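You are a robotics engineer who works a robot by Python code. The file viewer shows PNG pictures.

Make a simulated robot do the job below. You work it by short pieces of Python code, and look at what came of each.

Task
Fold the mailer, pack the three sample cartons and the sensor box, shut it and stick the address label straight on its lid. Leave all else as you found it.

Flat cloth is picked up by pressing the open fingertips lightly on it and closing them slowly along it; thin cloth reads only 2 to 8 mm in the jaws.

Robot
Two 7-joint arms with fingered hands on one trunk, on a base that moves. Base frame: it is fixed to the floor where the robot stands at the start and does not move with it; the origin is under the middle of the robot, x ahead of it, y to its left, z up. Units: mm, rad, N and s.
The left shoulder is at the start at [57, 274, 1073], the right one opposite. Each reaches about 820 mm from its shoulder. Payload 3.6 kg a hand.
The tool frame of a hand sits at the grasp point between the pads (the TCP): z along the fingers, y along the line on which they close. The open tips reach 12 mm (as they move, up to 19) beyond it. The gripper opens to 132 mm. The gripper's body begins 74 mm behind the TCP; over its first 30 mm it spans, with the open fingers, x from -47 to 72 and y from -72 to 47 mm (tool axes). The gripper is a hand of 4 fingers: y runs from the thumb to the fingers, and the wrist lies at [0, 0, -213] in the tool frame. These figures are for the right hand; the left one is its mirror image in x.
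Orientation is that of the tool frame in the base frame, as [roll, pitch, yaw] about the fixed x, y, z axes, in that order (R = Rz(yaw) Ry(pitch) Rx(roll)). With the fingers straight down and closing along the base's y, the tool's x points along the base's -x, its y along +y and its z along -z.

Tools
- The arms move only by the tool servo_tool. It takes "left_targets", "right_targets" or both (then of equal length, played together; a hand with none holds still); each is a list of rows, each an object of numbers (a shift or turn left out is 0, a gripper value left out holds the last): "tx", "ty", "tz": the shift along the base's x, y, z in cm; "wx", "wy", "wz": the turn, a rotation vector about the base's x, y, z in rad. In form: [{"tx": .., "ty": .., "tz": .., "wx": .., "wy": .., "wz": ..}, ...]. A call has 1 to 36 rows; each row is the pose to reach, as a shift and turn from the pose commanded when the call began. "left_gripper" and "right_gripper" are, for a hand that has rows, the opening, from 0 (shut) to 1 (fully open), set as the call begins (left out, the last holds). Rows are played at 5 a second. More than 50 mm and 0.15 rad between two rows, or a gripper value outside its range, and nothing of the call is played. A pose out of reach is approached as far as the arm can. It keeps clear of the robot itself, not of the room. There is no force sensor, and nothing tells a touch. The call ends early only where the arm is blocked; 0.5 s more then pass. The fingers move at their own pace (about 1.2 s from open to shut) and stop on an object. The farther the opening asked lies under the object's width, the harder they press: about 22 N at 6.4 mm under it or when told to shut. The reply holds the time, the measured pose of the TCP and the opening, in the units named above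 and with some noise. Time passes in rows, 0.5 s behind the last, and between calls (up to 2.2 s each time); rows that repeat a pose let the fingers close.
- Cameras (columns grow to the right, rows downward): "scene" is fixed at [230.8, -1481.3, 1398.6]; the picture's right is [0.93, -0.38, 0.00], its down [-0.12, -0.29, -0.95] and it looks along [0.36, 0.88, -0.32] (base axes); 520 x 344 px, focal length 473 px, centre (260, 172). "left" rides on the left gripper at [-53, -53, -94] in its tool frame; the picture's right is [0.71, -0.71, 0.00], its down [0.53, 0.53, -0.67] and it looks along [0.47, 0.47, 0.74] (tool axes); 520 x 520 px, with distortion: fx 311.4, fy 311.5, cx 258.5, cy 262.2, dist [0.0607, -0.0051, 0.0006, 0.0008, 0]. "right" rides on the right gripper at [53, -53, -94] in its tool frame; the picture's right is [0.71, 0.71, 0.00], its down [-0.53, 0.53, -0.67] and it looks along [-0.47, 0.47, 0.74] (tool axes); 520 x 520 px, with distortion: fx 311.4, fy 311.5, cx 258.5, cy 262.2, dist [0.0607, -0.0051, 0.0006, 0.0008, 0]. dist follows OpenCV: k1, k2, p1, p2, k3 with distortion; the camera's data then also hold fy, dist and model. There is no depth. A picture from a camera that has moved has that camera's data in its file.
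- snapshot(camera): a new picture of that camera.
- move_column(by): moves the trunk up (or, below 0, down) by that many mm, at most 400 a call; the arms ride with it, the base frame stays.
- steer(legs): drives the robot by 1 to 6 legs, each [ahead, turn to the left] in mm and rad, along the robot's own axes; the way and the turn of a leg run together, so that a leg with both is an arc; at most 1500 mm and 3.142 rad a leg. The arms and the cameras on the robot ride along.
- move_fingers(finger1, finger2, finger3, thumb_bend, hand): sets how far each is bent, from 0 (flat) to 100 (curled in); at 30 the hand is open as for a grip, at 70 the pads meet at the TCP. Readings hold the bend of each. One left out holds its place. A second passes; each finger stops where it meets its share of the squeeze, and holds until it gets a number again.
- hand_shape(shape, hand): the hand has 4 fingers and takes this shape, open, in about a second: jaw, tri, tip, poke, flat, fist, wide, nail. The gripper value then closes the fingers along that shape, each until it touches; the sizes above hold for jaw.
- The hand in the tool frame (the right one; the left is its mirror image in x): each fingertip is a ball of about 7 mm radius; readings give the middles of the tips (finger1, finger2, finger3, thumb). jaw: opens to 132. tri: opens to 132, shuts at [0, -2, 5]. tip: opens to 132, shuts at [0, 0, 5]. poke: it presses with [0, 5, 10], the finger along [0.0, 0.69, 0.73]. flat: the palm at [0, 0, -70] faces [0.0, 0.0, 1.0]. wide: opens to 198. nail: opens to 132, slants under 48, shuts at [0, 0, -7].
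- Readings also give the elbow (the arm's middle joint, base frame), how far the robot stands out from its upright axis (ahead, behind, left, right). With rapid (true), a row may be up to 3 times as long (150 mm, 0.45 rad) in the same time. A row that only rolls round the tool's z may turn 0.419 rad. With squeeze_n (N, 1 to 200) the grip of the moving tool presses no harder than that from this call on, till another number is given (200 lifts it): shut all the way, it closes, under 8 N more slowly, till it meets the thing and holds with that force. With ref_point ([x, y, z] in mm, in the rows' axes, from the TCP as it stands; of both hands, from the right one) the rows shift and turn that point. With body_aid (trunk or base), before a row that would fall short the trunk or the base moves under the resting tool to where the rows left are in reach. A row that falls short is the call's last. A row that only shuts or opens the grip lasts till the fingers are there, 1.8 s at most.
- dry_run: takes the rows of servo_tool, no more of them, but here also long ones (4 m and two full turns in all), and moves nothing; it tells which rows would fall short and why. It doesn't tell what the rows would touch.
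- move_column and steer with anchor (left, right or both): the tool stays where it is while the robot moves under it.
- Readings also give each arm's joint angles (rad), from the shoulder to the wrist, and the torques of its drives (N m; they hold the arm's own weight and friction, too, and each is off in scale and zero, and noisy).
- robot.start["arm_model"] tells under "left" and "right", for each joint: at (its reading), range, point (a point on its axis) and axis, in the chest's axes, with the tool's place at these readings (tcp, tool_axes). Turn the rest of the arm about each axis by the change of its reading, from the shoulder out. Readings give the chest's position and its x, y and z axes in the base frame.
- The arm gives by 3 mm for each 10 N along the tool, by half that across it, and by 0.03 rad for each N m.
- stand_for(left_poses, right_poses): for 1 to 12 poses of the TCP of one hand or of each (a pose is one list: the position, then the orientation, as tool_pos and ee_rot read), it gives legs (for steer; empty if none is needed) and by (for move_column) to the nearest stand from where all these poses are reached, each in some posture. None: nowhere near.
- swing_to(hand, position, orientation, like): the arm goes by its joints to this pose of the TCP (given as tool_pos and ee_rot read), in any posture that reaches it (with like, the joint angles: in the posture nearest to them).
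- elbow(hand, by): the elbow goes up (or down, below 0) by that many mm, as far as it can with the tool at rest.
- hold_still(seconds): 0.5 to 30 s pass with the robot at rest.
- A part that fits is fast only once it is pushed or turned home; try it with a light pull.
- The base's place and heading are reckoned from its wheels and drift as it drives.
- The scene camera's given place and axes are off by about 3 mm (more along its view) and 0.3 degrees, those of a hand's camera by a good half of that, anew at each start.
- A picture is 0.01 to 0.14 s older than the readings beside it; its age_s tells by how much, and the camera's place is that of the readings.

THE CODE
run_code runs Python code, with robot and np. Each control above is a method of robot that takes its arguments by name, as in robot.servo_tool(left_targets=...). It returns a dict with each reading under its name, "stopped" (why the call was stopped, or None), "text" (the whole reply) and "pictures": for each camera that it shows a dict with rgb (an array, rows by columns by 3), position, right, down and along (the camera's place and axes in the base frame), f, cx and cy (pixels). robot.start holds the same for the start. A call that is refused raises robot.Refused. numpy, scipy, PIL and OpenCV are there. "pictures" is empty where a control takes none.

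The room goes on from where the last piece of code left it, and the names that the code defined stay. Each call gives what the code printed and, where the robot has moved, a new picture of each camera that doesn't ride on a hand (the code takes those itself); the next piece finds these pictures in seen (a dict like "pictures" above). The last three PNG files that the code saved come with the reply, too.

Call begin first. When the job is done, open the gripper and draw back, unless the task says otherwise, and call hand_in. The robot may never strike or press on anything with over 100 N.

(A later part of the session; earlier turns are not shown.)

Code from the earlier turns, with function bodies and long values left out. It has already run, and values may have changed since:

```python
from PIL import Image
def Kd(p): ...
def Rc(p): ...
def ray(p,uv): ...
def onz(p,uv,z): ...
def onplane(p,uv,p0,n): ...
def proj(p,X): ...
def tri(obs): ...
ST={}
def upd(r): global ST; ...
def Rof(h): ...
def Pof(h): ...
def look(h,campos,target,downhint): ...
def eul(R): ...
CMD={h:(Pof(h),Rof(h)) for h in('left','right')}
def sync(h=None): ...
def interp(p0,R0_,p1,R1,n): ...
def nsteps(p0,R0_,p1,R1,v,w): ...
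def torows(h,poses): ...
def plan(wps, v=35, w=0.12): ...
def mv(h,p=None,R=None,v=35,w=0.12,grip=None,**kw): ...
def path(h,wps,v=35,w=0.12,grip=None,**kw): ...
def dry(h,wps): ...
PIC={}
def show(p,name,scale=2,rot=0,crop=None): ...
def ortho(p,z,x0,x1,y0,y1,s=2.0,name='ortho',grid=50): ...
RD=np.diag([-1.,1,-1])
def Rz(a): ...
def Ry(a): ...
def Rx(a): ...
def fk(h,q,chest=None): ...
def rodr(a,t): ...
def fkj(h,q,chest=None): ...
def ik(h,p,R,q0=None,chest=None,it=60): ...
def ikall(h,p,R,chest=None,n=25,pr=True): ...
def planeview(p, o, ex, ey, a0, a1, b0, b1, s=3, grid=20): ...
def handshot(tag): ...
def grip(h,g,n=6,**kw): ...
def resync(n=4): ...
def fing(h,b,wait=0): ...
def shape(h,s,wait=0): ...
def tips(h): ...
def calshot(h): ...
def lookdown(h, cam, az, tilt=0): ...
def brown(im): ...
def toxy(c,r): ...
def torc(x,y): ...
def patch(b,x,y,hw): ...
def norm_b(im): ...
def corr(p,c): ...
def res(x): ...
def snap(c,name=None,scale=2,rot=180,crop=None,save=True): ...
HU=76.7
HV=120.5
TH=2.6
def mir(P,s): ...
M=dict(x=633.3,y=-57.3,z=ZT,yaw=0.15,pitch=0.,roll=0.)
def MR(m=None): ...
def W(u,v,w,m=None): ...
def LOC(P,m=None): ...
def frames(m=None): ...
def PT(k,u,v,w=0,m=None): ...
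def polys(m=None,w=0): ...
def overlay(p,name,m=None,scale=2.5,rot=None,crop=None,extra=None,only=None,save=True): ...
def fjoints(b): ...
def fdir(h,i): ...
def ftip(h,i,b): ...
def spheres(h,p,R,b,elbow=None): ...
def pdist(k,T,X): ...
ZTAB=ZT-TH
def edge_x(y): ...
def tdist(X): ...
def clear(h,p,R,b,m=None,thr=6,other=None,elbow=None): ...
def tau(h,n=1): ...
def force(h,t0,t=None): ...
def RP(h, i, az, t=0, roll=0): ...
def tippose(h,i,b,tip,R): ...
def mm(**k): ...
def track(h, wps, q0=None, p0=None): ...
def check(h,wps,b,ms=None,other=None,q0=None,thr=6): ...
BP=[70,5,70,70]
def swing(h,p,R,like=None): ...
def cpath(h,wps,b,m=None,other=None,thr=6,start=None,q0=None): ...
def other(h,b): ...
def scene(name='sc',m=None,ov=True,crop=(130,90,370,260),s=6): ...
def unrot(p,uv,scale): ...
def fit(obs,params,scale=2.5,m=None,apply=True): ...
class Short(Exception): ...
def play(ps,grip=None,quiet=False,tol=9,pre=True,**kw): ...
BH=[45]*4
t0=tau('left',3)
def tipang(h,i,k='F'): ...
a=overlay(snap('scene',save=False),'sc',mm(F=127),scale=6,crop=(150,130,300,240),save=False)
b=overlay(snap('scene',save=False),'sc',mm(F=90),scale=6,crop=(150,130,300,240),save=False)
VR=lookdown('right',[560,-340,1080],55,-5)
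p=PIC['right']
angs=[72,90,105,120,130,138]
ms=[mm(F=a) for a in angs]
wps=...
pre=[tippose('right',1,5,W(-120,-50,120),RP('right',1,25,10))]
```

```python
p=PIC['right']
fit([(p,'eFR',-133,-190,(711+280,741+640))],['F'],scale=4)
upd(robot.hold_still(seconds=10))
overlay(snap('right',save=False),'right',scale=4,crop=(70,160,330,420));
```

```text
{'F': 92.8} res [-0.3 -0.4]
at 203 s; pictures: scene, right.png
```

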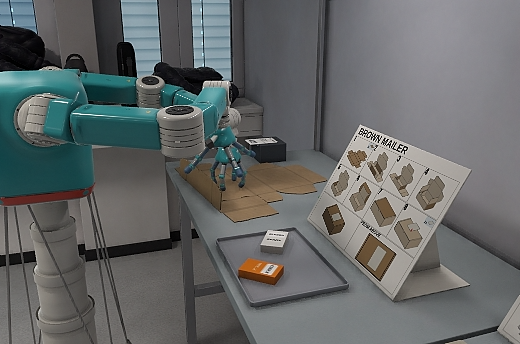

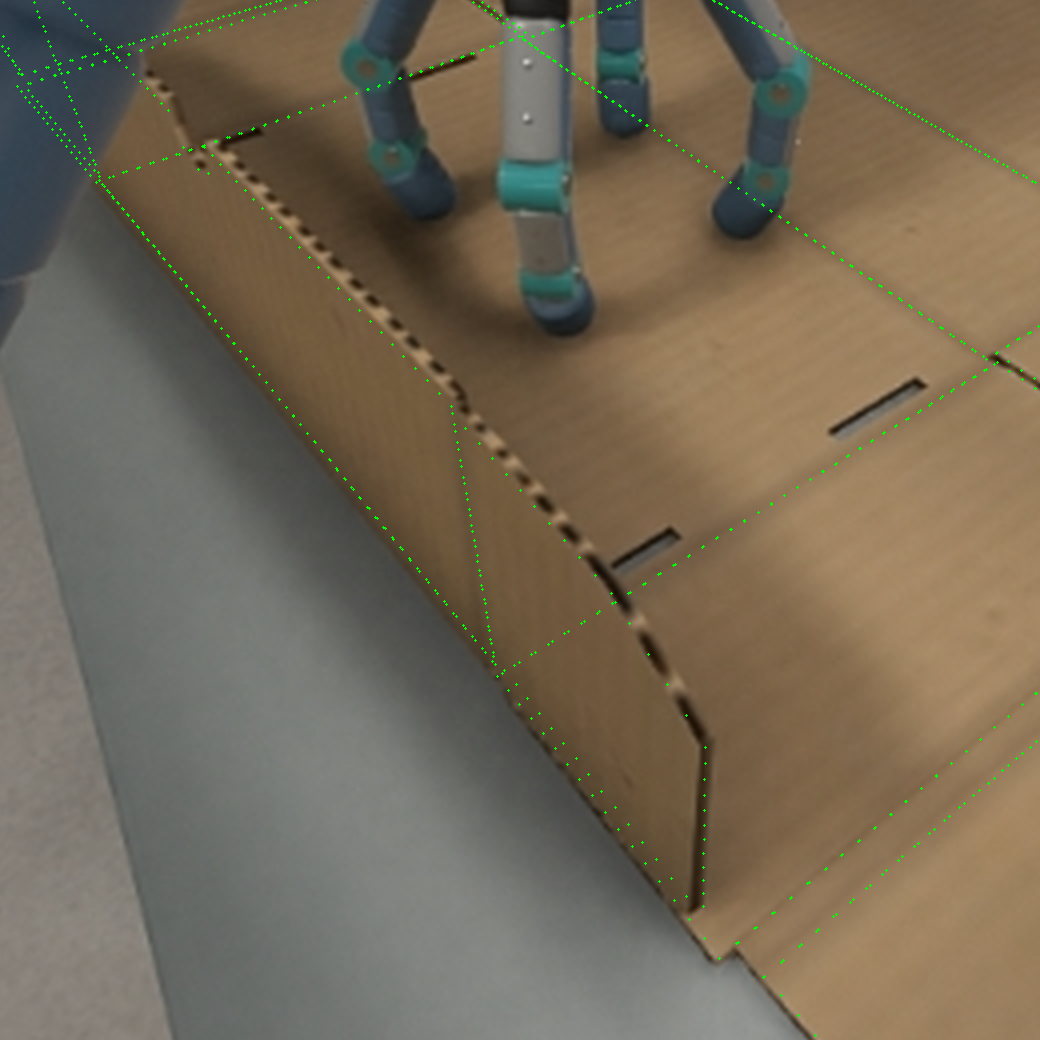

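```python
mv('left',W(20,0,30),v=15)
BH=[30]*4
fing('left',BH,0.5); print(ST['left_fingertips'])
MT=mm(yaw=-3.37,y=-55.); MT['x']=edge_x(-55)+HU-45
print(MT['x'])
def holdpose(u,v,w,m=None,yaw=135): return (W(u,v,w,m),MR(m)@Rz(yaw)@RD)
print(clear('left',*holdpose(-14,0,17),BH,None,10))
mv('left',*holdpose(-5,0,17),v=15)
mv('left',*holdpose(-15,0,17),v=10)
mv('left',*holdpose(-16,0,17,MT),v=10,w=0.02)
M.update(MT)
overlay(snap('right',save=False),'right');
```

```text
left at [685.3 -54.9 882.6] err [-0.4 -1.5 -0.1] rerr [-0. -1. -0.] w 53.2 [1.6, 0.2, -1.6, 0.9, -1.3, 1.3, 1.8]
[[-70.9, 0.6, 5.7], [-0.3, 72.5, 6.3], [71.8, -0.5, 5.8], [0.4, -73.0, 6.5]]
567.066
['base/f0.3 5', 'F/f0.2 1', 'table/f0.3 7']
left at [660.  -56.3 869.3] err [-0.8 -0.8 -0.4] rerr [-1. -3.  1.] w 87.5 [1.6, 0.2, -1.7, 1.0, -1.4, 1.2, 1.9]
left at [650.  -56.1 869.2] err [-0.8  0.2 -0.5] rerr [-1. -3.  1.] w 87.5 [1.6, 0.3, -1.7, 1.1, -1.4, 1.2, 2.0]
left at [548.4 -55.  869. ] err [-2.7 -0.9 -0.7] rerr [-1. -5.  2.] w 87.5 [1.7, 0.4, -1.7, 1.6, -1.5, 1.1, 2.2]
at 209 s; pictures: scene, right.png
```

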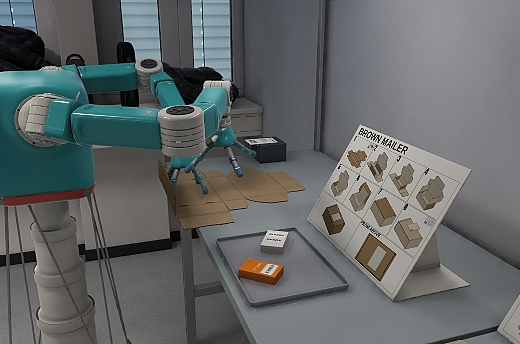

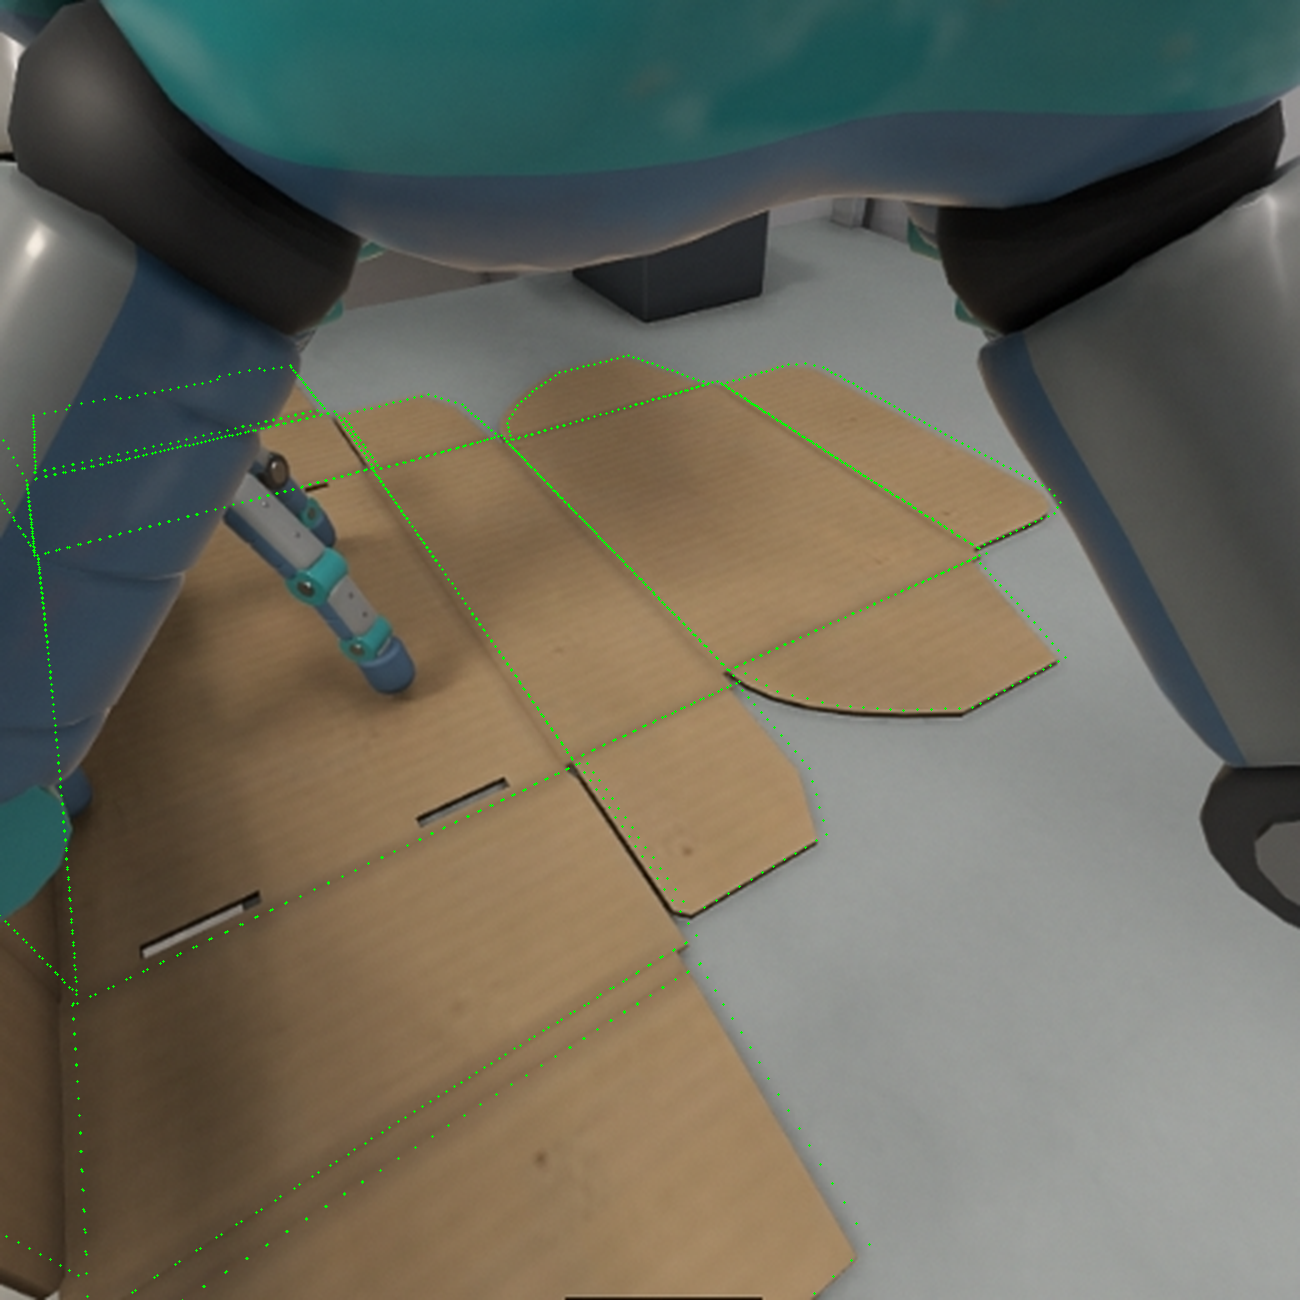

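```python
M.update(x=564.5,y=-55.5)
mv('left',*holdpose(-13,0,17),quiet=True)
t0=tau('left',2)
mv('left',*holdpose(-13,0,10.5),v=4); print(force('left',t0))
def rocked(a,m=None):
    m=dict(m or M); e=np.array([edge_x(m['y'])+1,m['y'],ZTAB]); c=np.array([m['x'],m['y'],m['z']])
    Rr=Rz(m['yaw'])@Ry(-a)@Rz(-m['yaw']); c=e+Rr@(c-e); m.update(x=c[0],y=c[1],z=c[2],pitch=-a); return m
path('left',[holdpose(-13,0,10.5,rocked(a)) for a in (4,8,12,16,20,24)],w=0.05)
print(ST['left_bend'])
MS=rocked(24); MS.update(B=-8,lid=-4)
overlay(snap('right',save=False),'right',MS); scene(m=MS,crop=(140,120,340,240));
```

```text
left at [550.9 -55.  864.6] err [-0.6 -0.3  1.4] rerr [ 1. -3.  2.] w 88.2 [1.7, 0.4, -1.7, 1.6, -1.5, 1.1, 2.2]
[-0.5  0.5  3.8]
left at [543.8 -54.5 868.4] err [-1.1 -0.2  0.1] rerr [-6.  3. -1.] w 90.6 [1.7, 0.3, -1.8, 1.9, -2.1, 1.1, 2.8]
[26.0, 29.0, 30.0, 30.0]
at 214 s; pictures: scene, right.png, sc.png
```

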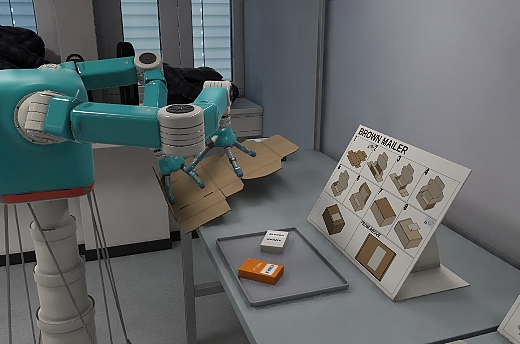

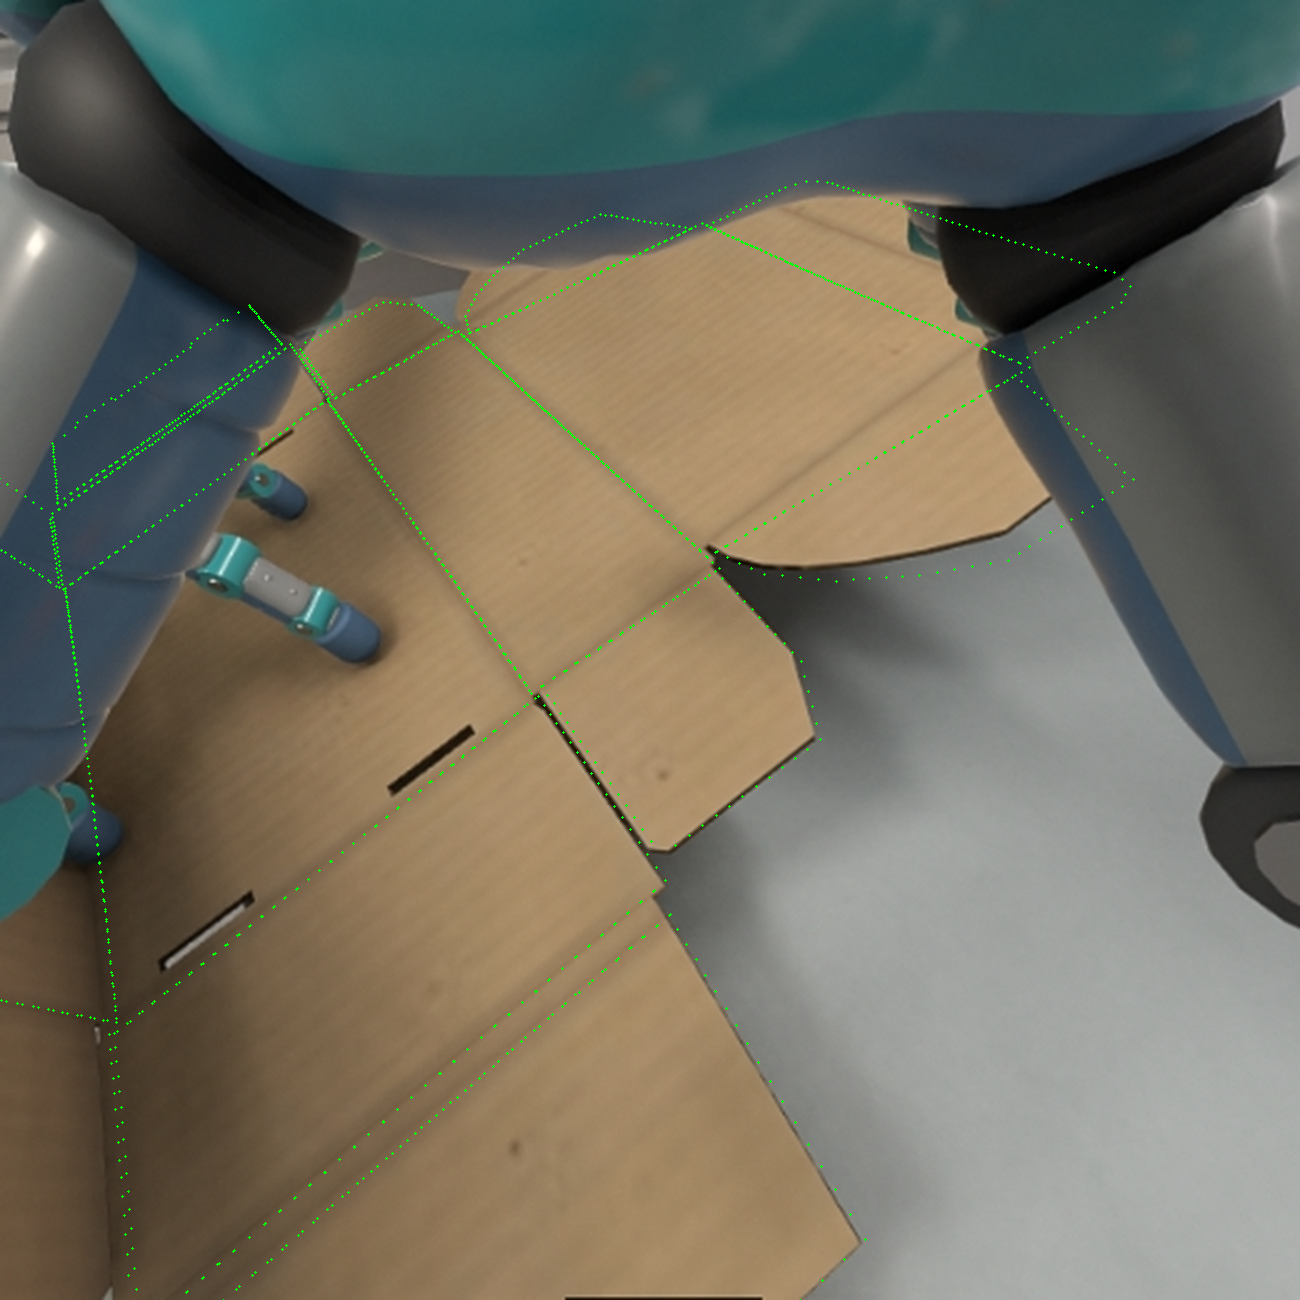

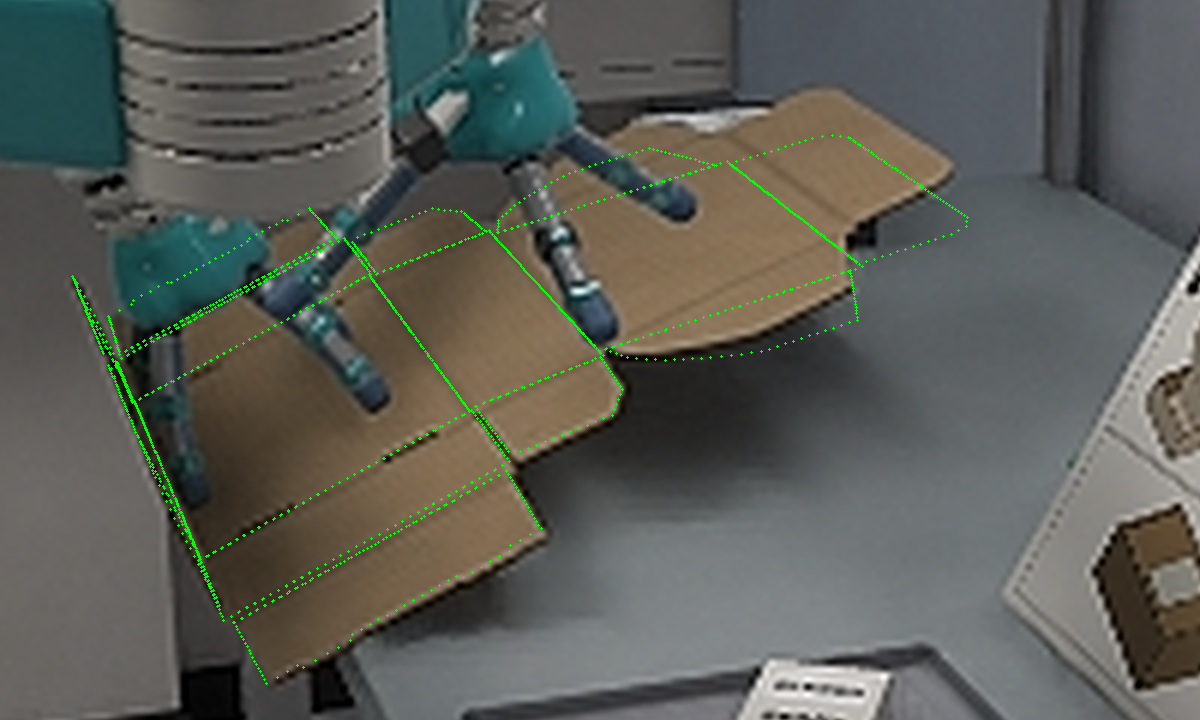

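```python
p=PIC['right']
MS=fit([(p,'dR',219,-175.8,(1003,530)),(p,'dR',155,-110.3,(708,547)),(p,'eBR',134,-190,(815,737)),(p,'iR',71,-275.8,(861,1241)),(p,'oR',77.8,-196.3,(665,886)),(p,'eBR',80.5,-117.7,(541,695))],['B','lid','x','y'],m=MS,apply=False)
BC=['c',5,'c',90]
Y=M['yaw']
def rp(az,t,roll=0): return RP('right',1,az+M['yaw'],t,roll)
print(PT('lid',172,-98,-TH,MS),PT('dR',172,-143,-TH,MS))
tipA=PT('lid',172,-100,0,MS); tipA[2]=ZTAB+50
pre=[tippose('right',1,5,tipA+[0,-130,110],rp(90,15)),tippose('right',1,5,tipA+[0,-90,10],rp(90,25)),tippose('right',1,5,tipA,rp(90,25))]
check('right',pre,BC,[MS]*3,other('left',BH),thr=12)
cpath('right',pre,BC,MS,other('left',BH))
angs=[(24,0),(18,10),(12,20),(6,30),(0,40),(0,55),(0,70),(0,82),(0,94)]
ms=[dict(rocked(a),B=b) for a,b in angs]
wps=[tippose('right',1,5,PT('lid',172,np.interp(b,[0,40,94],[-100,-95,-70]),-TH-7.3,m),rp(np.interp(b,[0,30,94],[90,100,145]),np.interp(b,[0,30,94],[25,28,15]))) for (a,b),m in zip(angs,ms)]
check('right',wps,BC,ms,other('left',BH))
print(clear('left',*holdpose(-13,0,10),BH,ms[-1],30))
```

```text
{'B': -7.0, 'lid': 4.4, 'x': 559.8, 'y': -55.4} res [-2.8 -0.1 -1.  -0.2 -0.6 -0.1  0.3 -1.5  2.   1.7  1.8  3.9]
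[ 715.5 -162.7  922. ] [ 712.9 -207.7  922. ]
0 [ 709.1 -384.7  976. ] e0 [1.3, 1.0, -1.1, 1.2, 1.8, -1.5, -1.1] []
1 [ 709.6 -337.5  860.8] e0 [1.1, 0.9, -1.1, 1.1, 1.8, -1.2, -1.2] []
2 [ 709.6 -247.5  850.8] e0 [1.1, 0.7, -1.1, 1.2, 1.7, -1.2, -1.0] ['B/f1.1 11', 'lid/f1.1 6', 'eBR/f0.0 8', 'dR/f1.0 -6', 'table/f3.1 10']
clear: {(2, 'dR/f1.1'): -4.0, (2, 'lid/f1.1'): 6.0, (2, 'dR/f1.0'): -6.0} ik err [0, 0, 0]
0 [ 711.1 -247.4  875.5] e0 [1.1, 0.8, -1.1, 1.2, 1.7, -1.2, -1.0] ['lid/f1.2 -5', 'eBR/f0.1 -0', 'dR/f1.1 -8']
1 [ 717.7 -245.5  870.1] e0 [1.1, 0.7, -1.1, 1.1, 1.7, -1.2, -1.1] ['lid/f1.2 -5', 'eBR/f0.1 1', 'dR/f1.1 -8']
2 [ 722.7 -243.2  864.2] e0 [1.1, 0.7, -1.0, 1.0, 1.7, -1.3, -1.2] ['lid/f1.1 -5', 'eBR/f0.1 2', 'dR/f1.1 -8']
3 [ 726.  -240.6  857.8] e0 [1.1, 0.6, -1.0, 0.9, 1.7, -1.3, -1.3] ['lid/f1.1 -4', 'eBR/f0.1 3', 'dR/f1.0 -8']
4 [ 733.3 -239.2  855.4] e0 [1.2, 0.5, -1.1, 0.7, 1.7, -1.4, -1.5] ['lid/f1.1 -3', 'dR/f1.0 -8']
5 [ 732.2 -228.7  878.3] e0 [1.3, 0.5, -1.1, 0.7, 1.7, -1.5, -1.6] ['lid/f1.2 -1', 'dR/palm -3']
6 [ 726.5 -214.8  896.3] e0 [1.3, 0.4, -1.1, 0.7, 1.7, -1.5, -1.7] ['lid/f1.3 0']
7 [ 719.1 -201.4  906.6] e0 [1.4, 0.4, -1.2, 0.7, 1.7, -1.6, -1.8] ['lid/f1.3 -0']
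8 [ 709.6 -186.   912.9] e0 [1.4, 0.4, -1.2, 0.8, 1.7, -1.6, -1.9] ['lid/f1.3 -0']
['base/f0.3 -2', 'F/f1.2 3', 'B/f3.2 28', 'lid/wr-213 17', 'tuck/wr-213 17', 'table/f2.3 0']
at 214 s; pictures: none, as the robot has not moved
```

```python
def pointer(h):
    shape(h,'poke',0.5)
    r=upd(robot.move_fingers(finger2=5,thumb_bend=90,hand=h)); upd(robot.hold_still(seconds=0.5))
    print(ST[h+'_bend'],ST[h+'_fingertips'])
mv('right',CMD['right'][0]+[20,-90,20])
pointer('right')
tipA[2]=ZTAB+48
pre=[tippose('right',1,5,tipA+[0,-130,110],rp(90,15)),tippose('right',1,5,tipA+[0,-90,10],rp(90,26)),tippose('right',1,5,tipA,rp(90,26))]
path('right',pre[:2],v=30)
path('right',pre[2:],v=12)
scene(ov=False,crop=(140,120,340,240)); snap('right');
```

```text
right at [ 625.7 -361.  1011.8] err [-0.4 -0.9  0.1] rerr [ 2. -5.  0.] w 196.0 [1.2, 1.2, -1.0, 1.8, 1.6, -1.6, -0.9]
[77.0, 48.0, 77.0, 91.0] [[19.1, 0.6, -26.8], [0.7, 44.9, -7.5], [-18.7, 0.2, -26.9], [-0.2, 17.5, -18.4]]
right at [ 709.2 -339.1  858. ] err [-0.4 -2.5  0.6] rerr [-2. -6.  3.] w 12.4 [1.0, 0.9, -0.9, 1.1, 1.7, -1.3, -1.2]
right at [ 708.7 -245.3  847.1] err [-0.9  1.3 -0.3] rerr [-0. -4.  3.] w 12.4 [1.0, 0.7, -1.0, 1.2, 1.6, -1.2, -1.0]
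at 224 s; pictures: scene, sc.png, right.png
```

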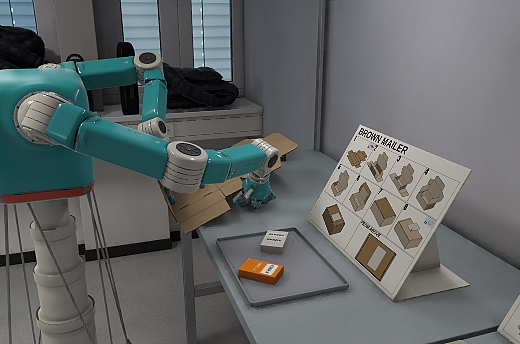

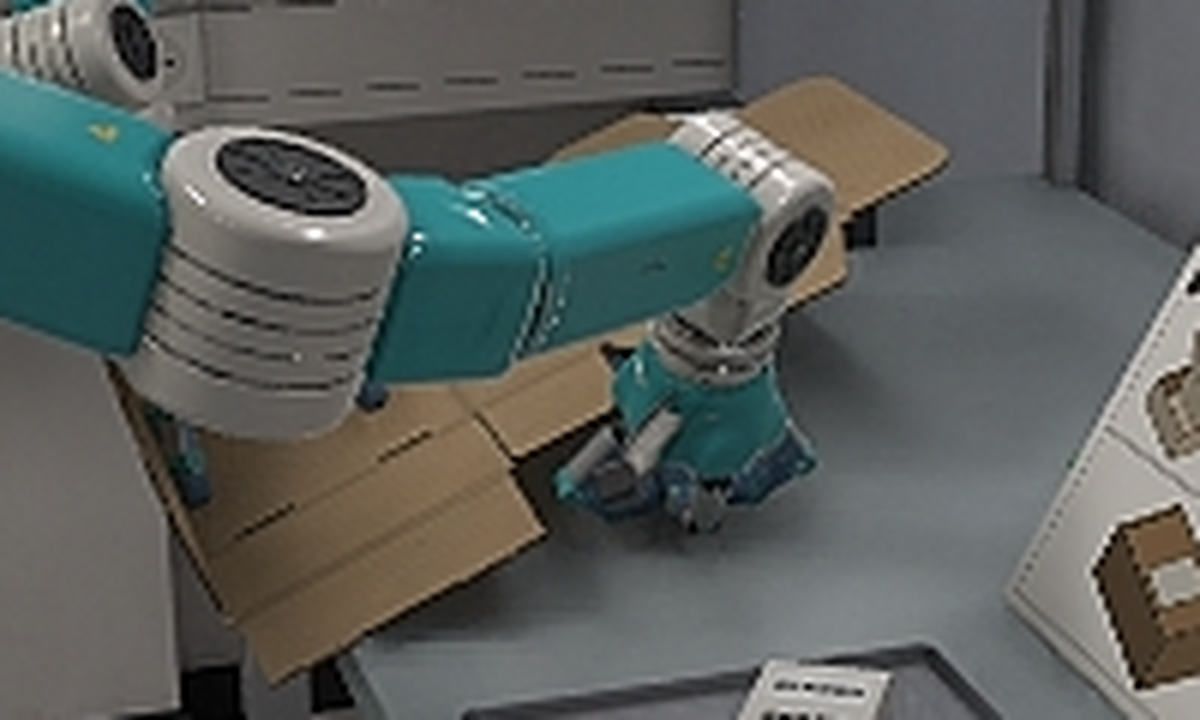

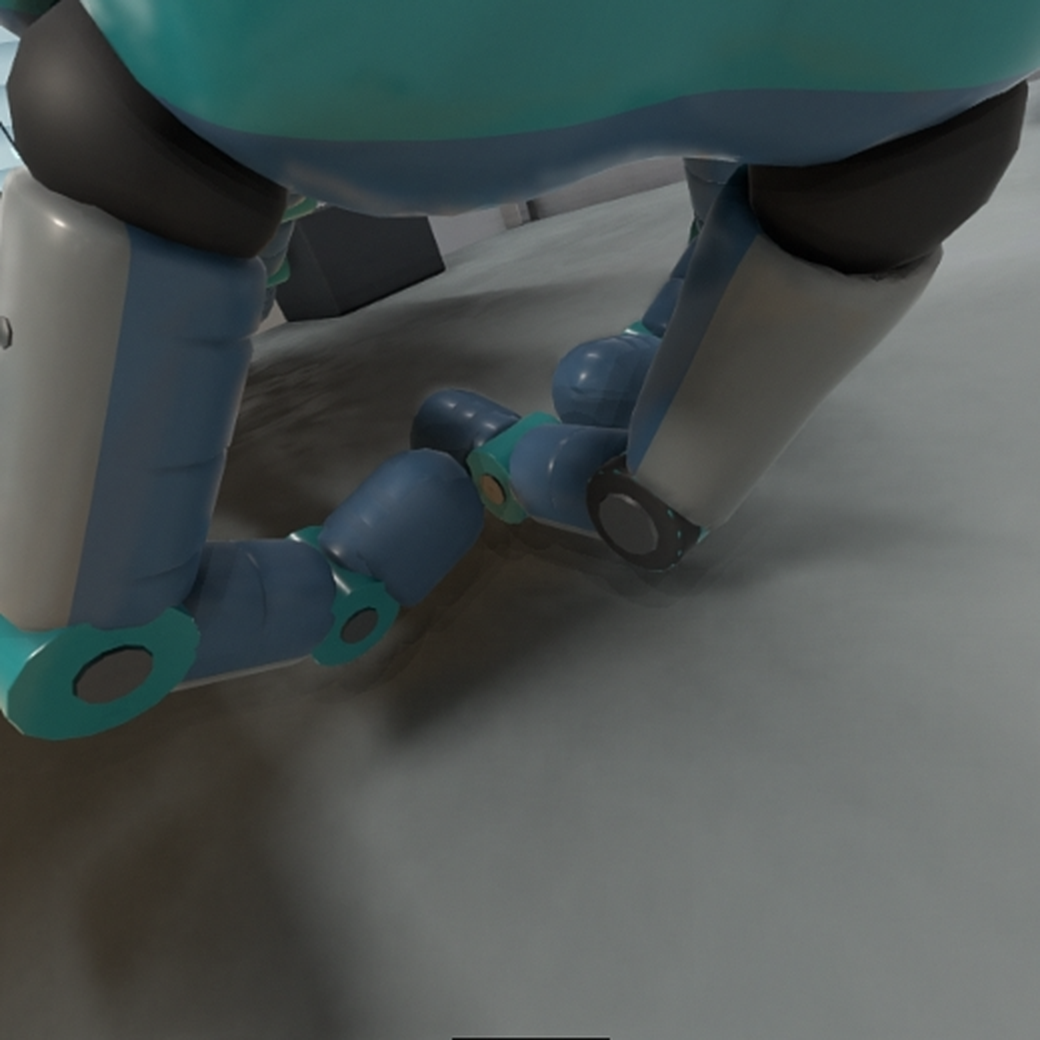

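```python
upd(robot.hold_still(seconds=0.5)); print(ST['right_bend'],ST['right_fingertips'],tips('right'),tipA)
print(ST['left_bend'],Pof('left')-CMD['left'][0])
overlay(snap('left',save=False),'left',MS,scale=2);
```

```text
[77.0, 4.0, 77.0, 91.0] [[19.1, 0.6, -26.8], [-0.5, 97.3, -9.9], [-18.7, 0.2, -26.9], [-0.2, 17.5, -18.4]] [[ 688.8 -255.5  871.2]
 [ 713.5 -162.4  898.4]
 [ 726.5 -258.   871.2]
 [ 709.1 -237.8  871.1]] [ 714.5 -164.7  898.1]
[29.0, 31.0, 30.0, 30.0] [-2.7 -0.2  1.6]
at 225 s; pictures: scene, left.png
```

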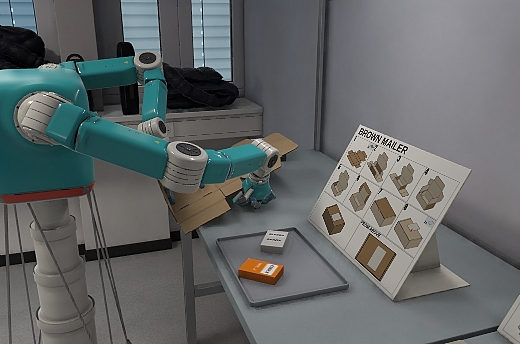

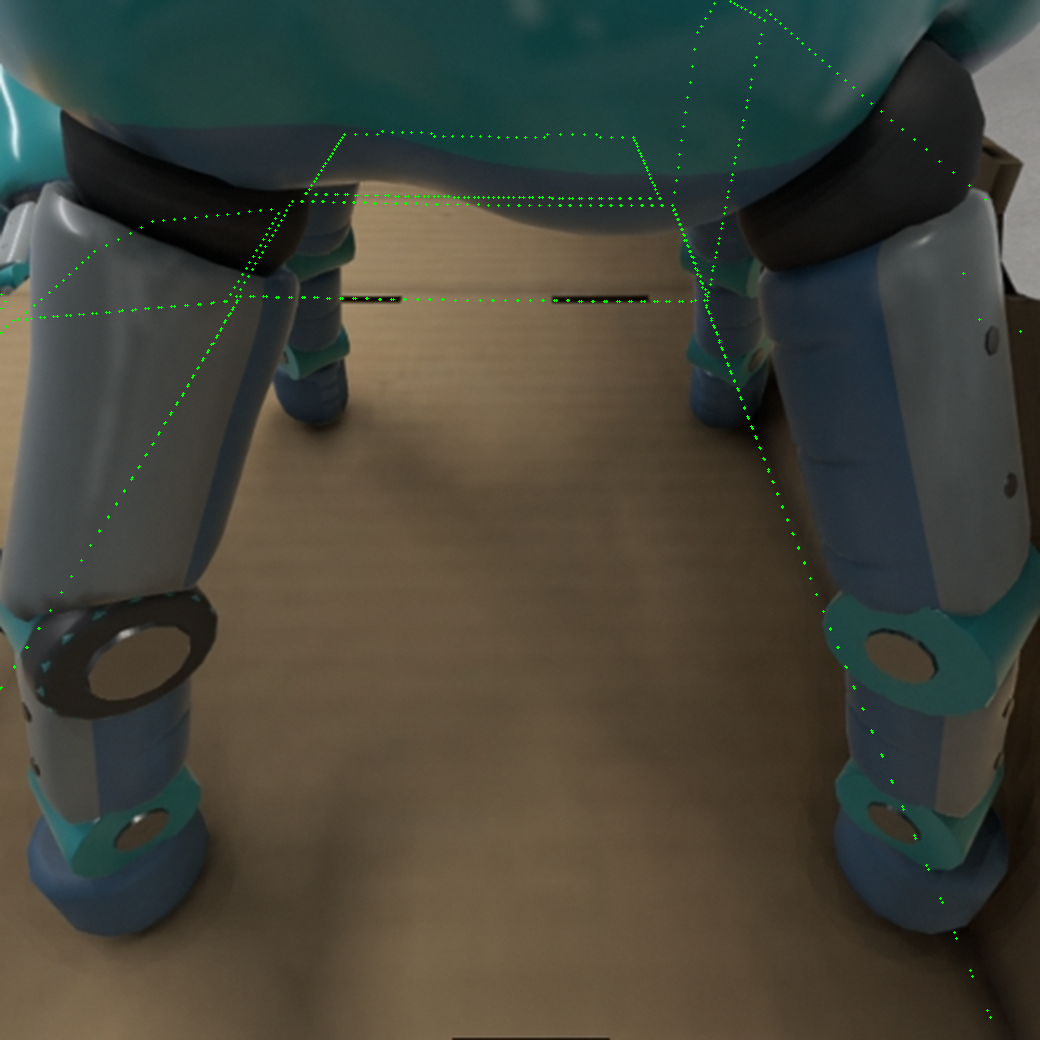

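```python
def backwp(m,off=0,ul=172,v=None,az=None,t=None):
    b=m['B']
    return tippose('right',1,5,PT('lid',ul,np.interp(b,[0,40,94],[-100,-95,-70]) if v is None else v,-TH-7.3-off,m),rp(np.interp(b,[0,30,94],[90,100,145]) if az is None else az,np.interp(b,[0,30,94],[26,28,18]) if t is None else t))
angs=[(18,2,10),(12,14,8),(6,26,5),(0,38,3)]
play(plan({'left':[holdpose(-13,0,9,rocked(a)) for a,b,o in angs],'right':[backwp(dict(rocked(a),B=b),o) for a,b,o in angs]},v=10,w=0.05))
mv('left',*holdpose(-13,0,5),v=4); print(force('left',t0),ST['left_bend'],ST['right_bend'])
scene(m=mm(B=36),crop=(140,100,340,240)); overlay(snap('left',save=False),'left',mm(B=36),scale=2);
```

```text
left at [552.  -56.  865.7] err [ 0.5 -1.3  4. ] rerr [ -8. -18.   5.] w 88.0 [1.7, 0.4, -1.7, 1.6, -1.5, 1.1, 2.2]
right at [ 734.2 -239.8  849.6] err [-0.6 -0.4  0.5] rerr [ 3. -5.  1.] w 12.4 [1.2, 0.5, -1.0, 0.7, 1.7, -1.4, -1.5]
left at [550.9 -56.6 862.4] err [-0.6 -1.9  4.7] rerr [  2. -18.   6.] w 89.0 [1.6, 0.4, -1.7, 1.6, -1.5, 1.1, 2.2]
[ 0.1 -0.3 13.1] [30.0, 29.0, 28.0, 28.0] [77.0, 7.0, 77.0, 91.0]
at 228 s; pictures: scene, sc.png, left.png
```

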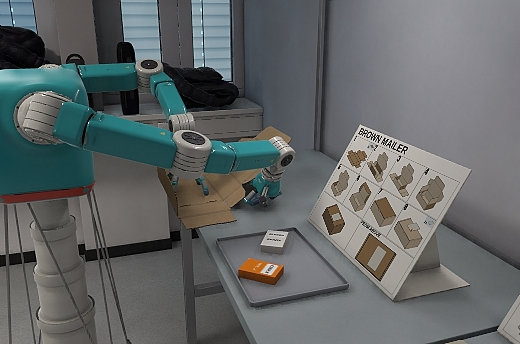

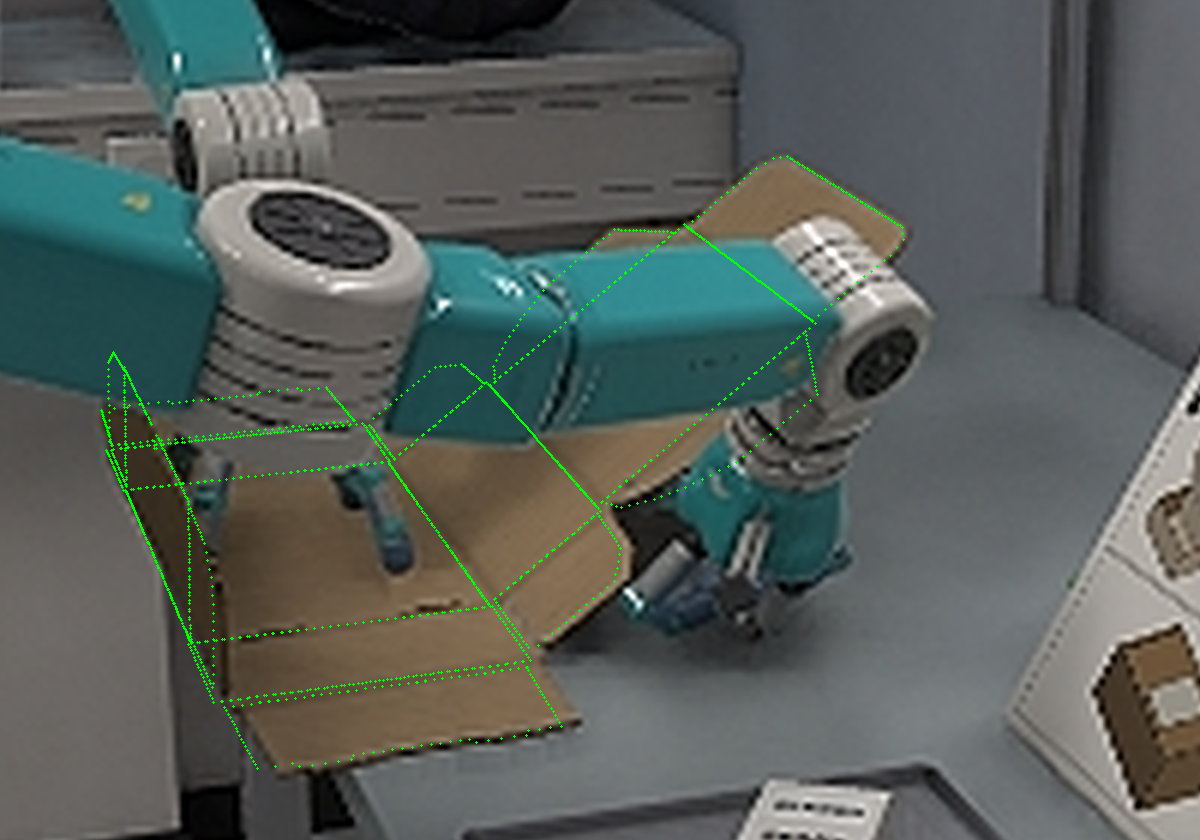

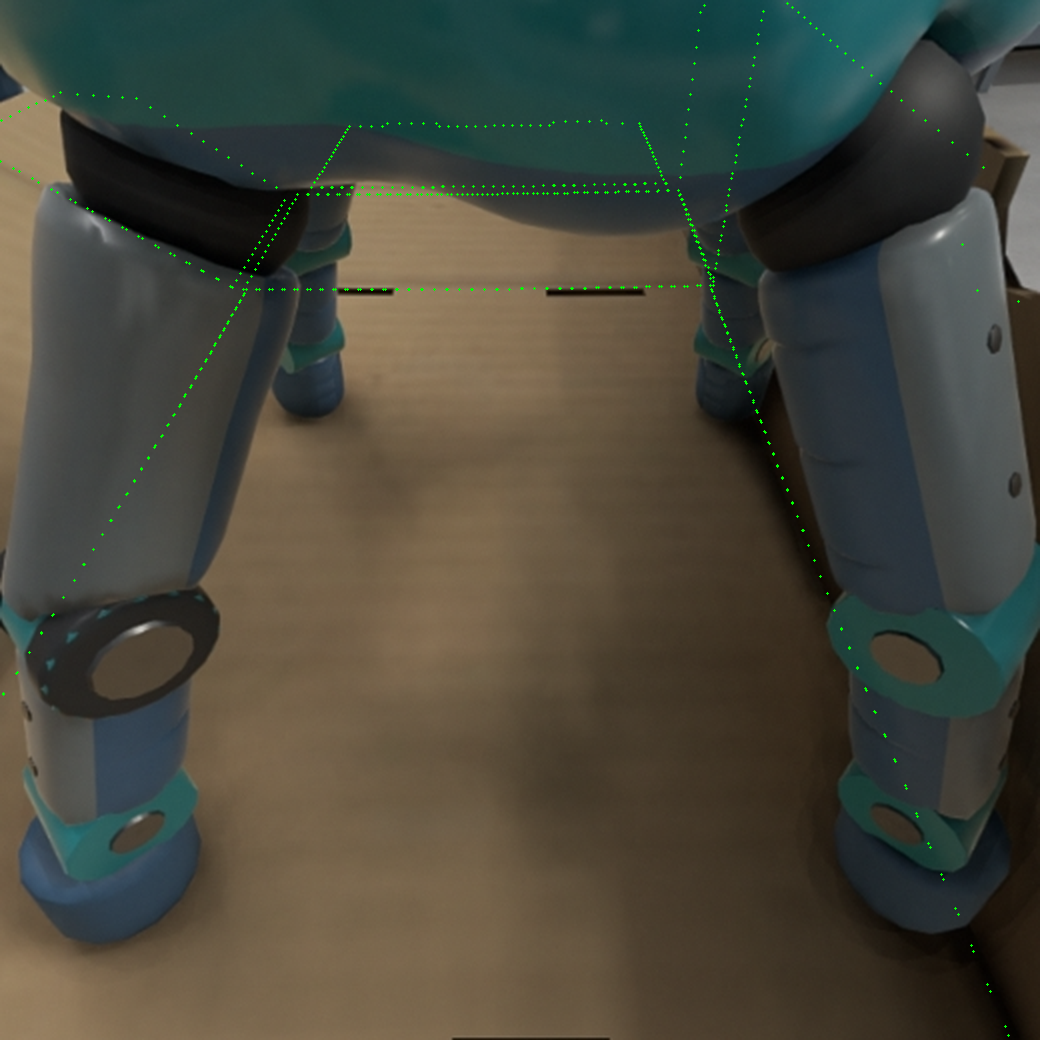

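```python
M.update(yaw=-1.0,x=563.5,y=-54)
ms=[mm(B=b) for b in (50,65,80,94)]
wps=[backwp(m) for m in ms]
path('right',wps,v=12)
print(tipang('right',1,'B'),force('left',t0),ST['right_bend'])
scene(m=mm(B=92),crop=(140,70,340,240)); overlay(snap('left',save=False),'left',mm(B=92),scale=2);
```

```text
right at [ 711.3 -179.1  907.8] err [-1.  -1.8 -0.4] rerr [-0. -0.  1.] w 12.4 [1.4, 0.3, -1.1, 0.6, 1.6, -1.7, -2.0]
(np.float64(94.9), np.float64(92.1)) [ 0.5 -0.9 10.4] [77.0, 7.0, 77.0, 91.0]
at 231 s; pictures: scene, sc.png, left.png
```

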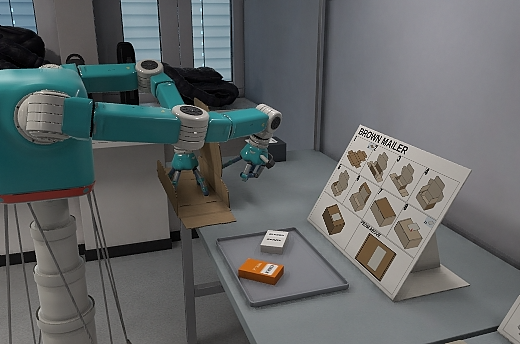

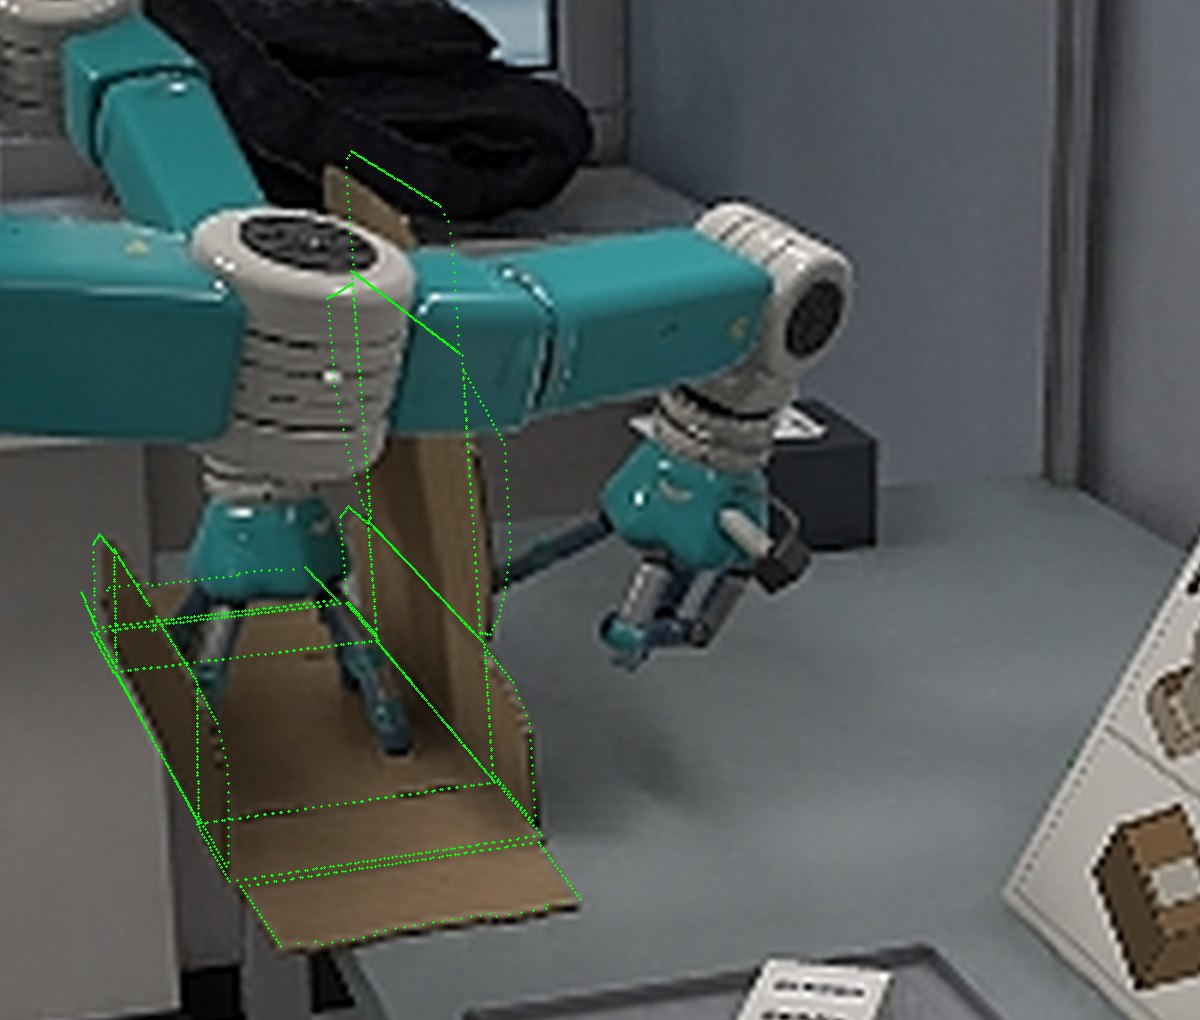

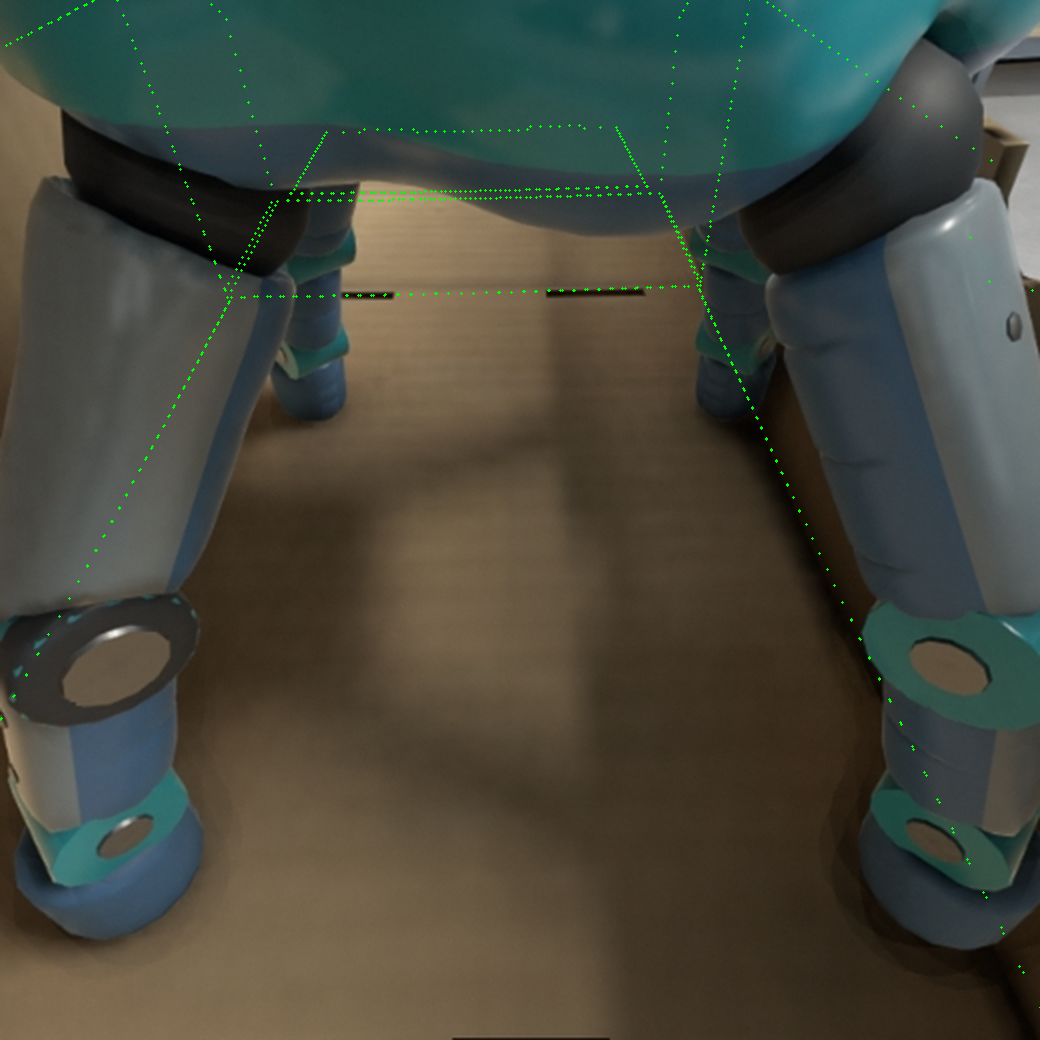

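```python
upd(robot.hold_still(seconds=25))
print(ST['left_bend'])
path('right',[backwp(mm(B=b),az=az) for b,az in ((80,135),(65,125),(50,115))],v=12)
mv('right',CMD['right'][0]+[0,-110,20])
VR=lookdown('right',[600,-400,1110],80,-8)
mv('right',*VR); shape('right','wide',1.5)
overlay(snap('right',save=False),'right',mm(B=60));
```

```text
[29.0, 29.0, 22.0, 27.0]
right at [ 738.3 -223.3  870.7] err [-1.9 -0.6  0.9] rerr [ 2. -7.  9.] w 12.4 [1.3, 0.4, -1.0, 0.5, 1.6, -1.5, -1.7]
right at [ 740.6 -333.6  889. ] err [ 0.4 -0.9 -0.8] rerr [ 2. -7.  9.] w 12.4 [1.3, 0.6, -1.0, 0.4, 1.7, -1.6, -1.9]
right at [ 611.8 -314.4 1025.4] err [-1.2 -1.7 -0.8] rerr [ 3. -8.  5.] w 12.4 [1.2, 1.1, -0.9, 1.8, 1.7, -1.6, -1.2]
at 263 s; pictures: scene, right.png
```

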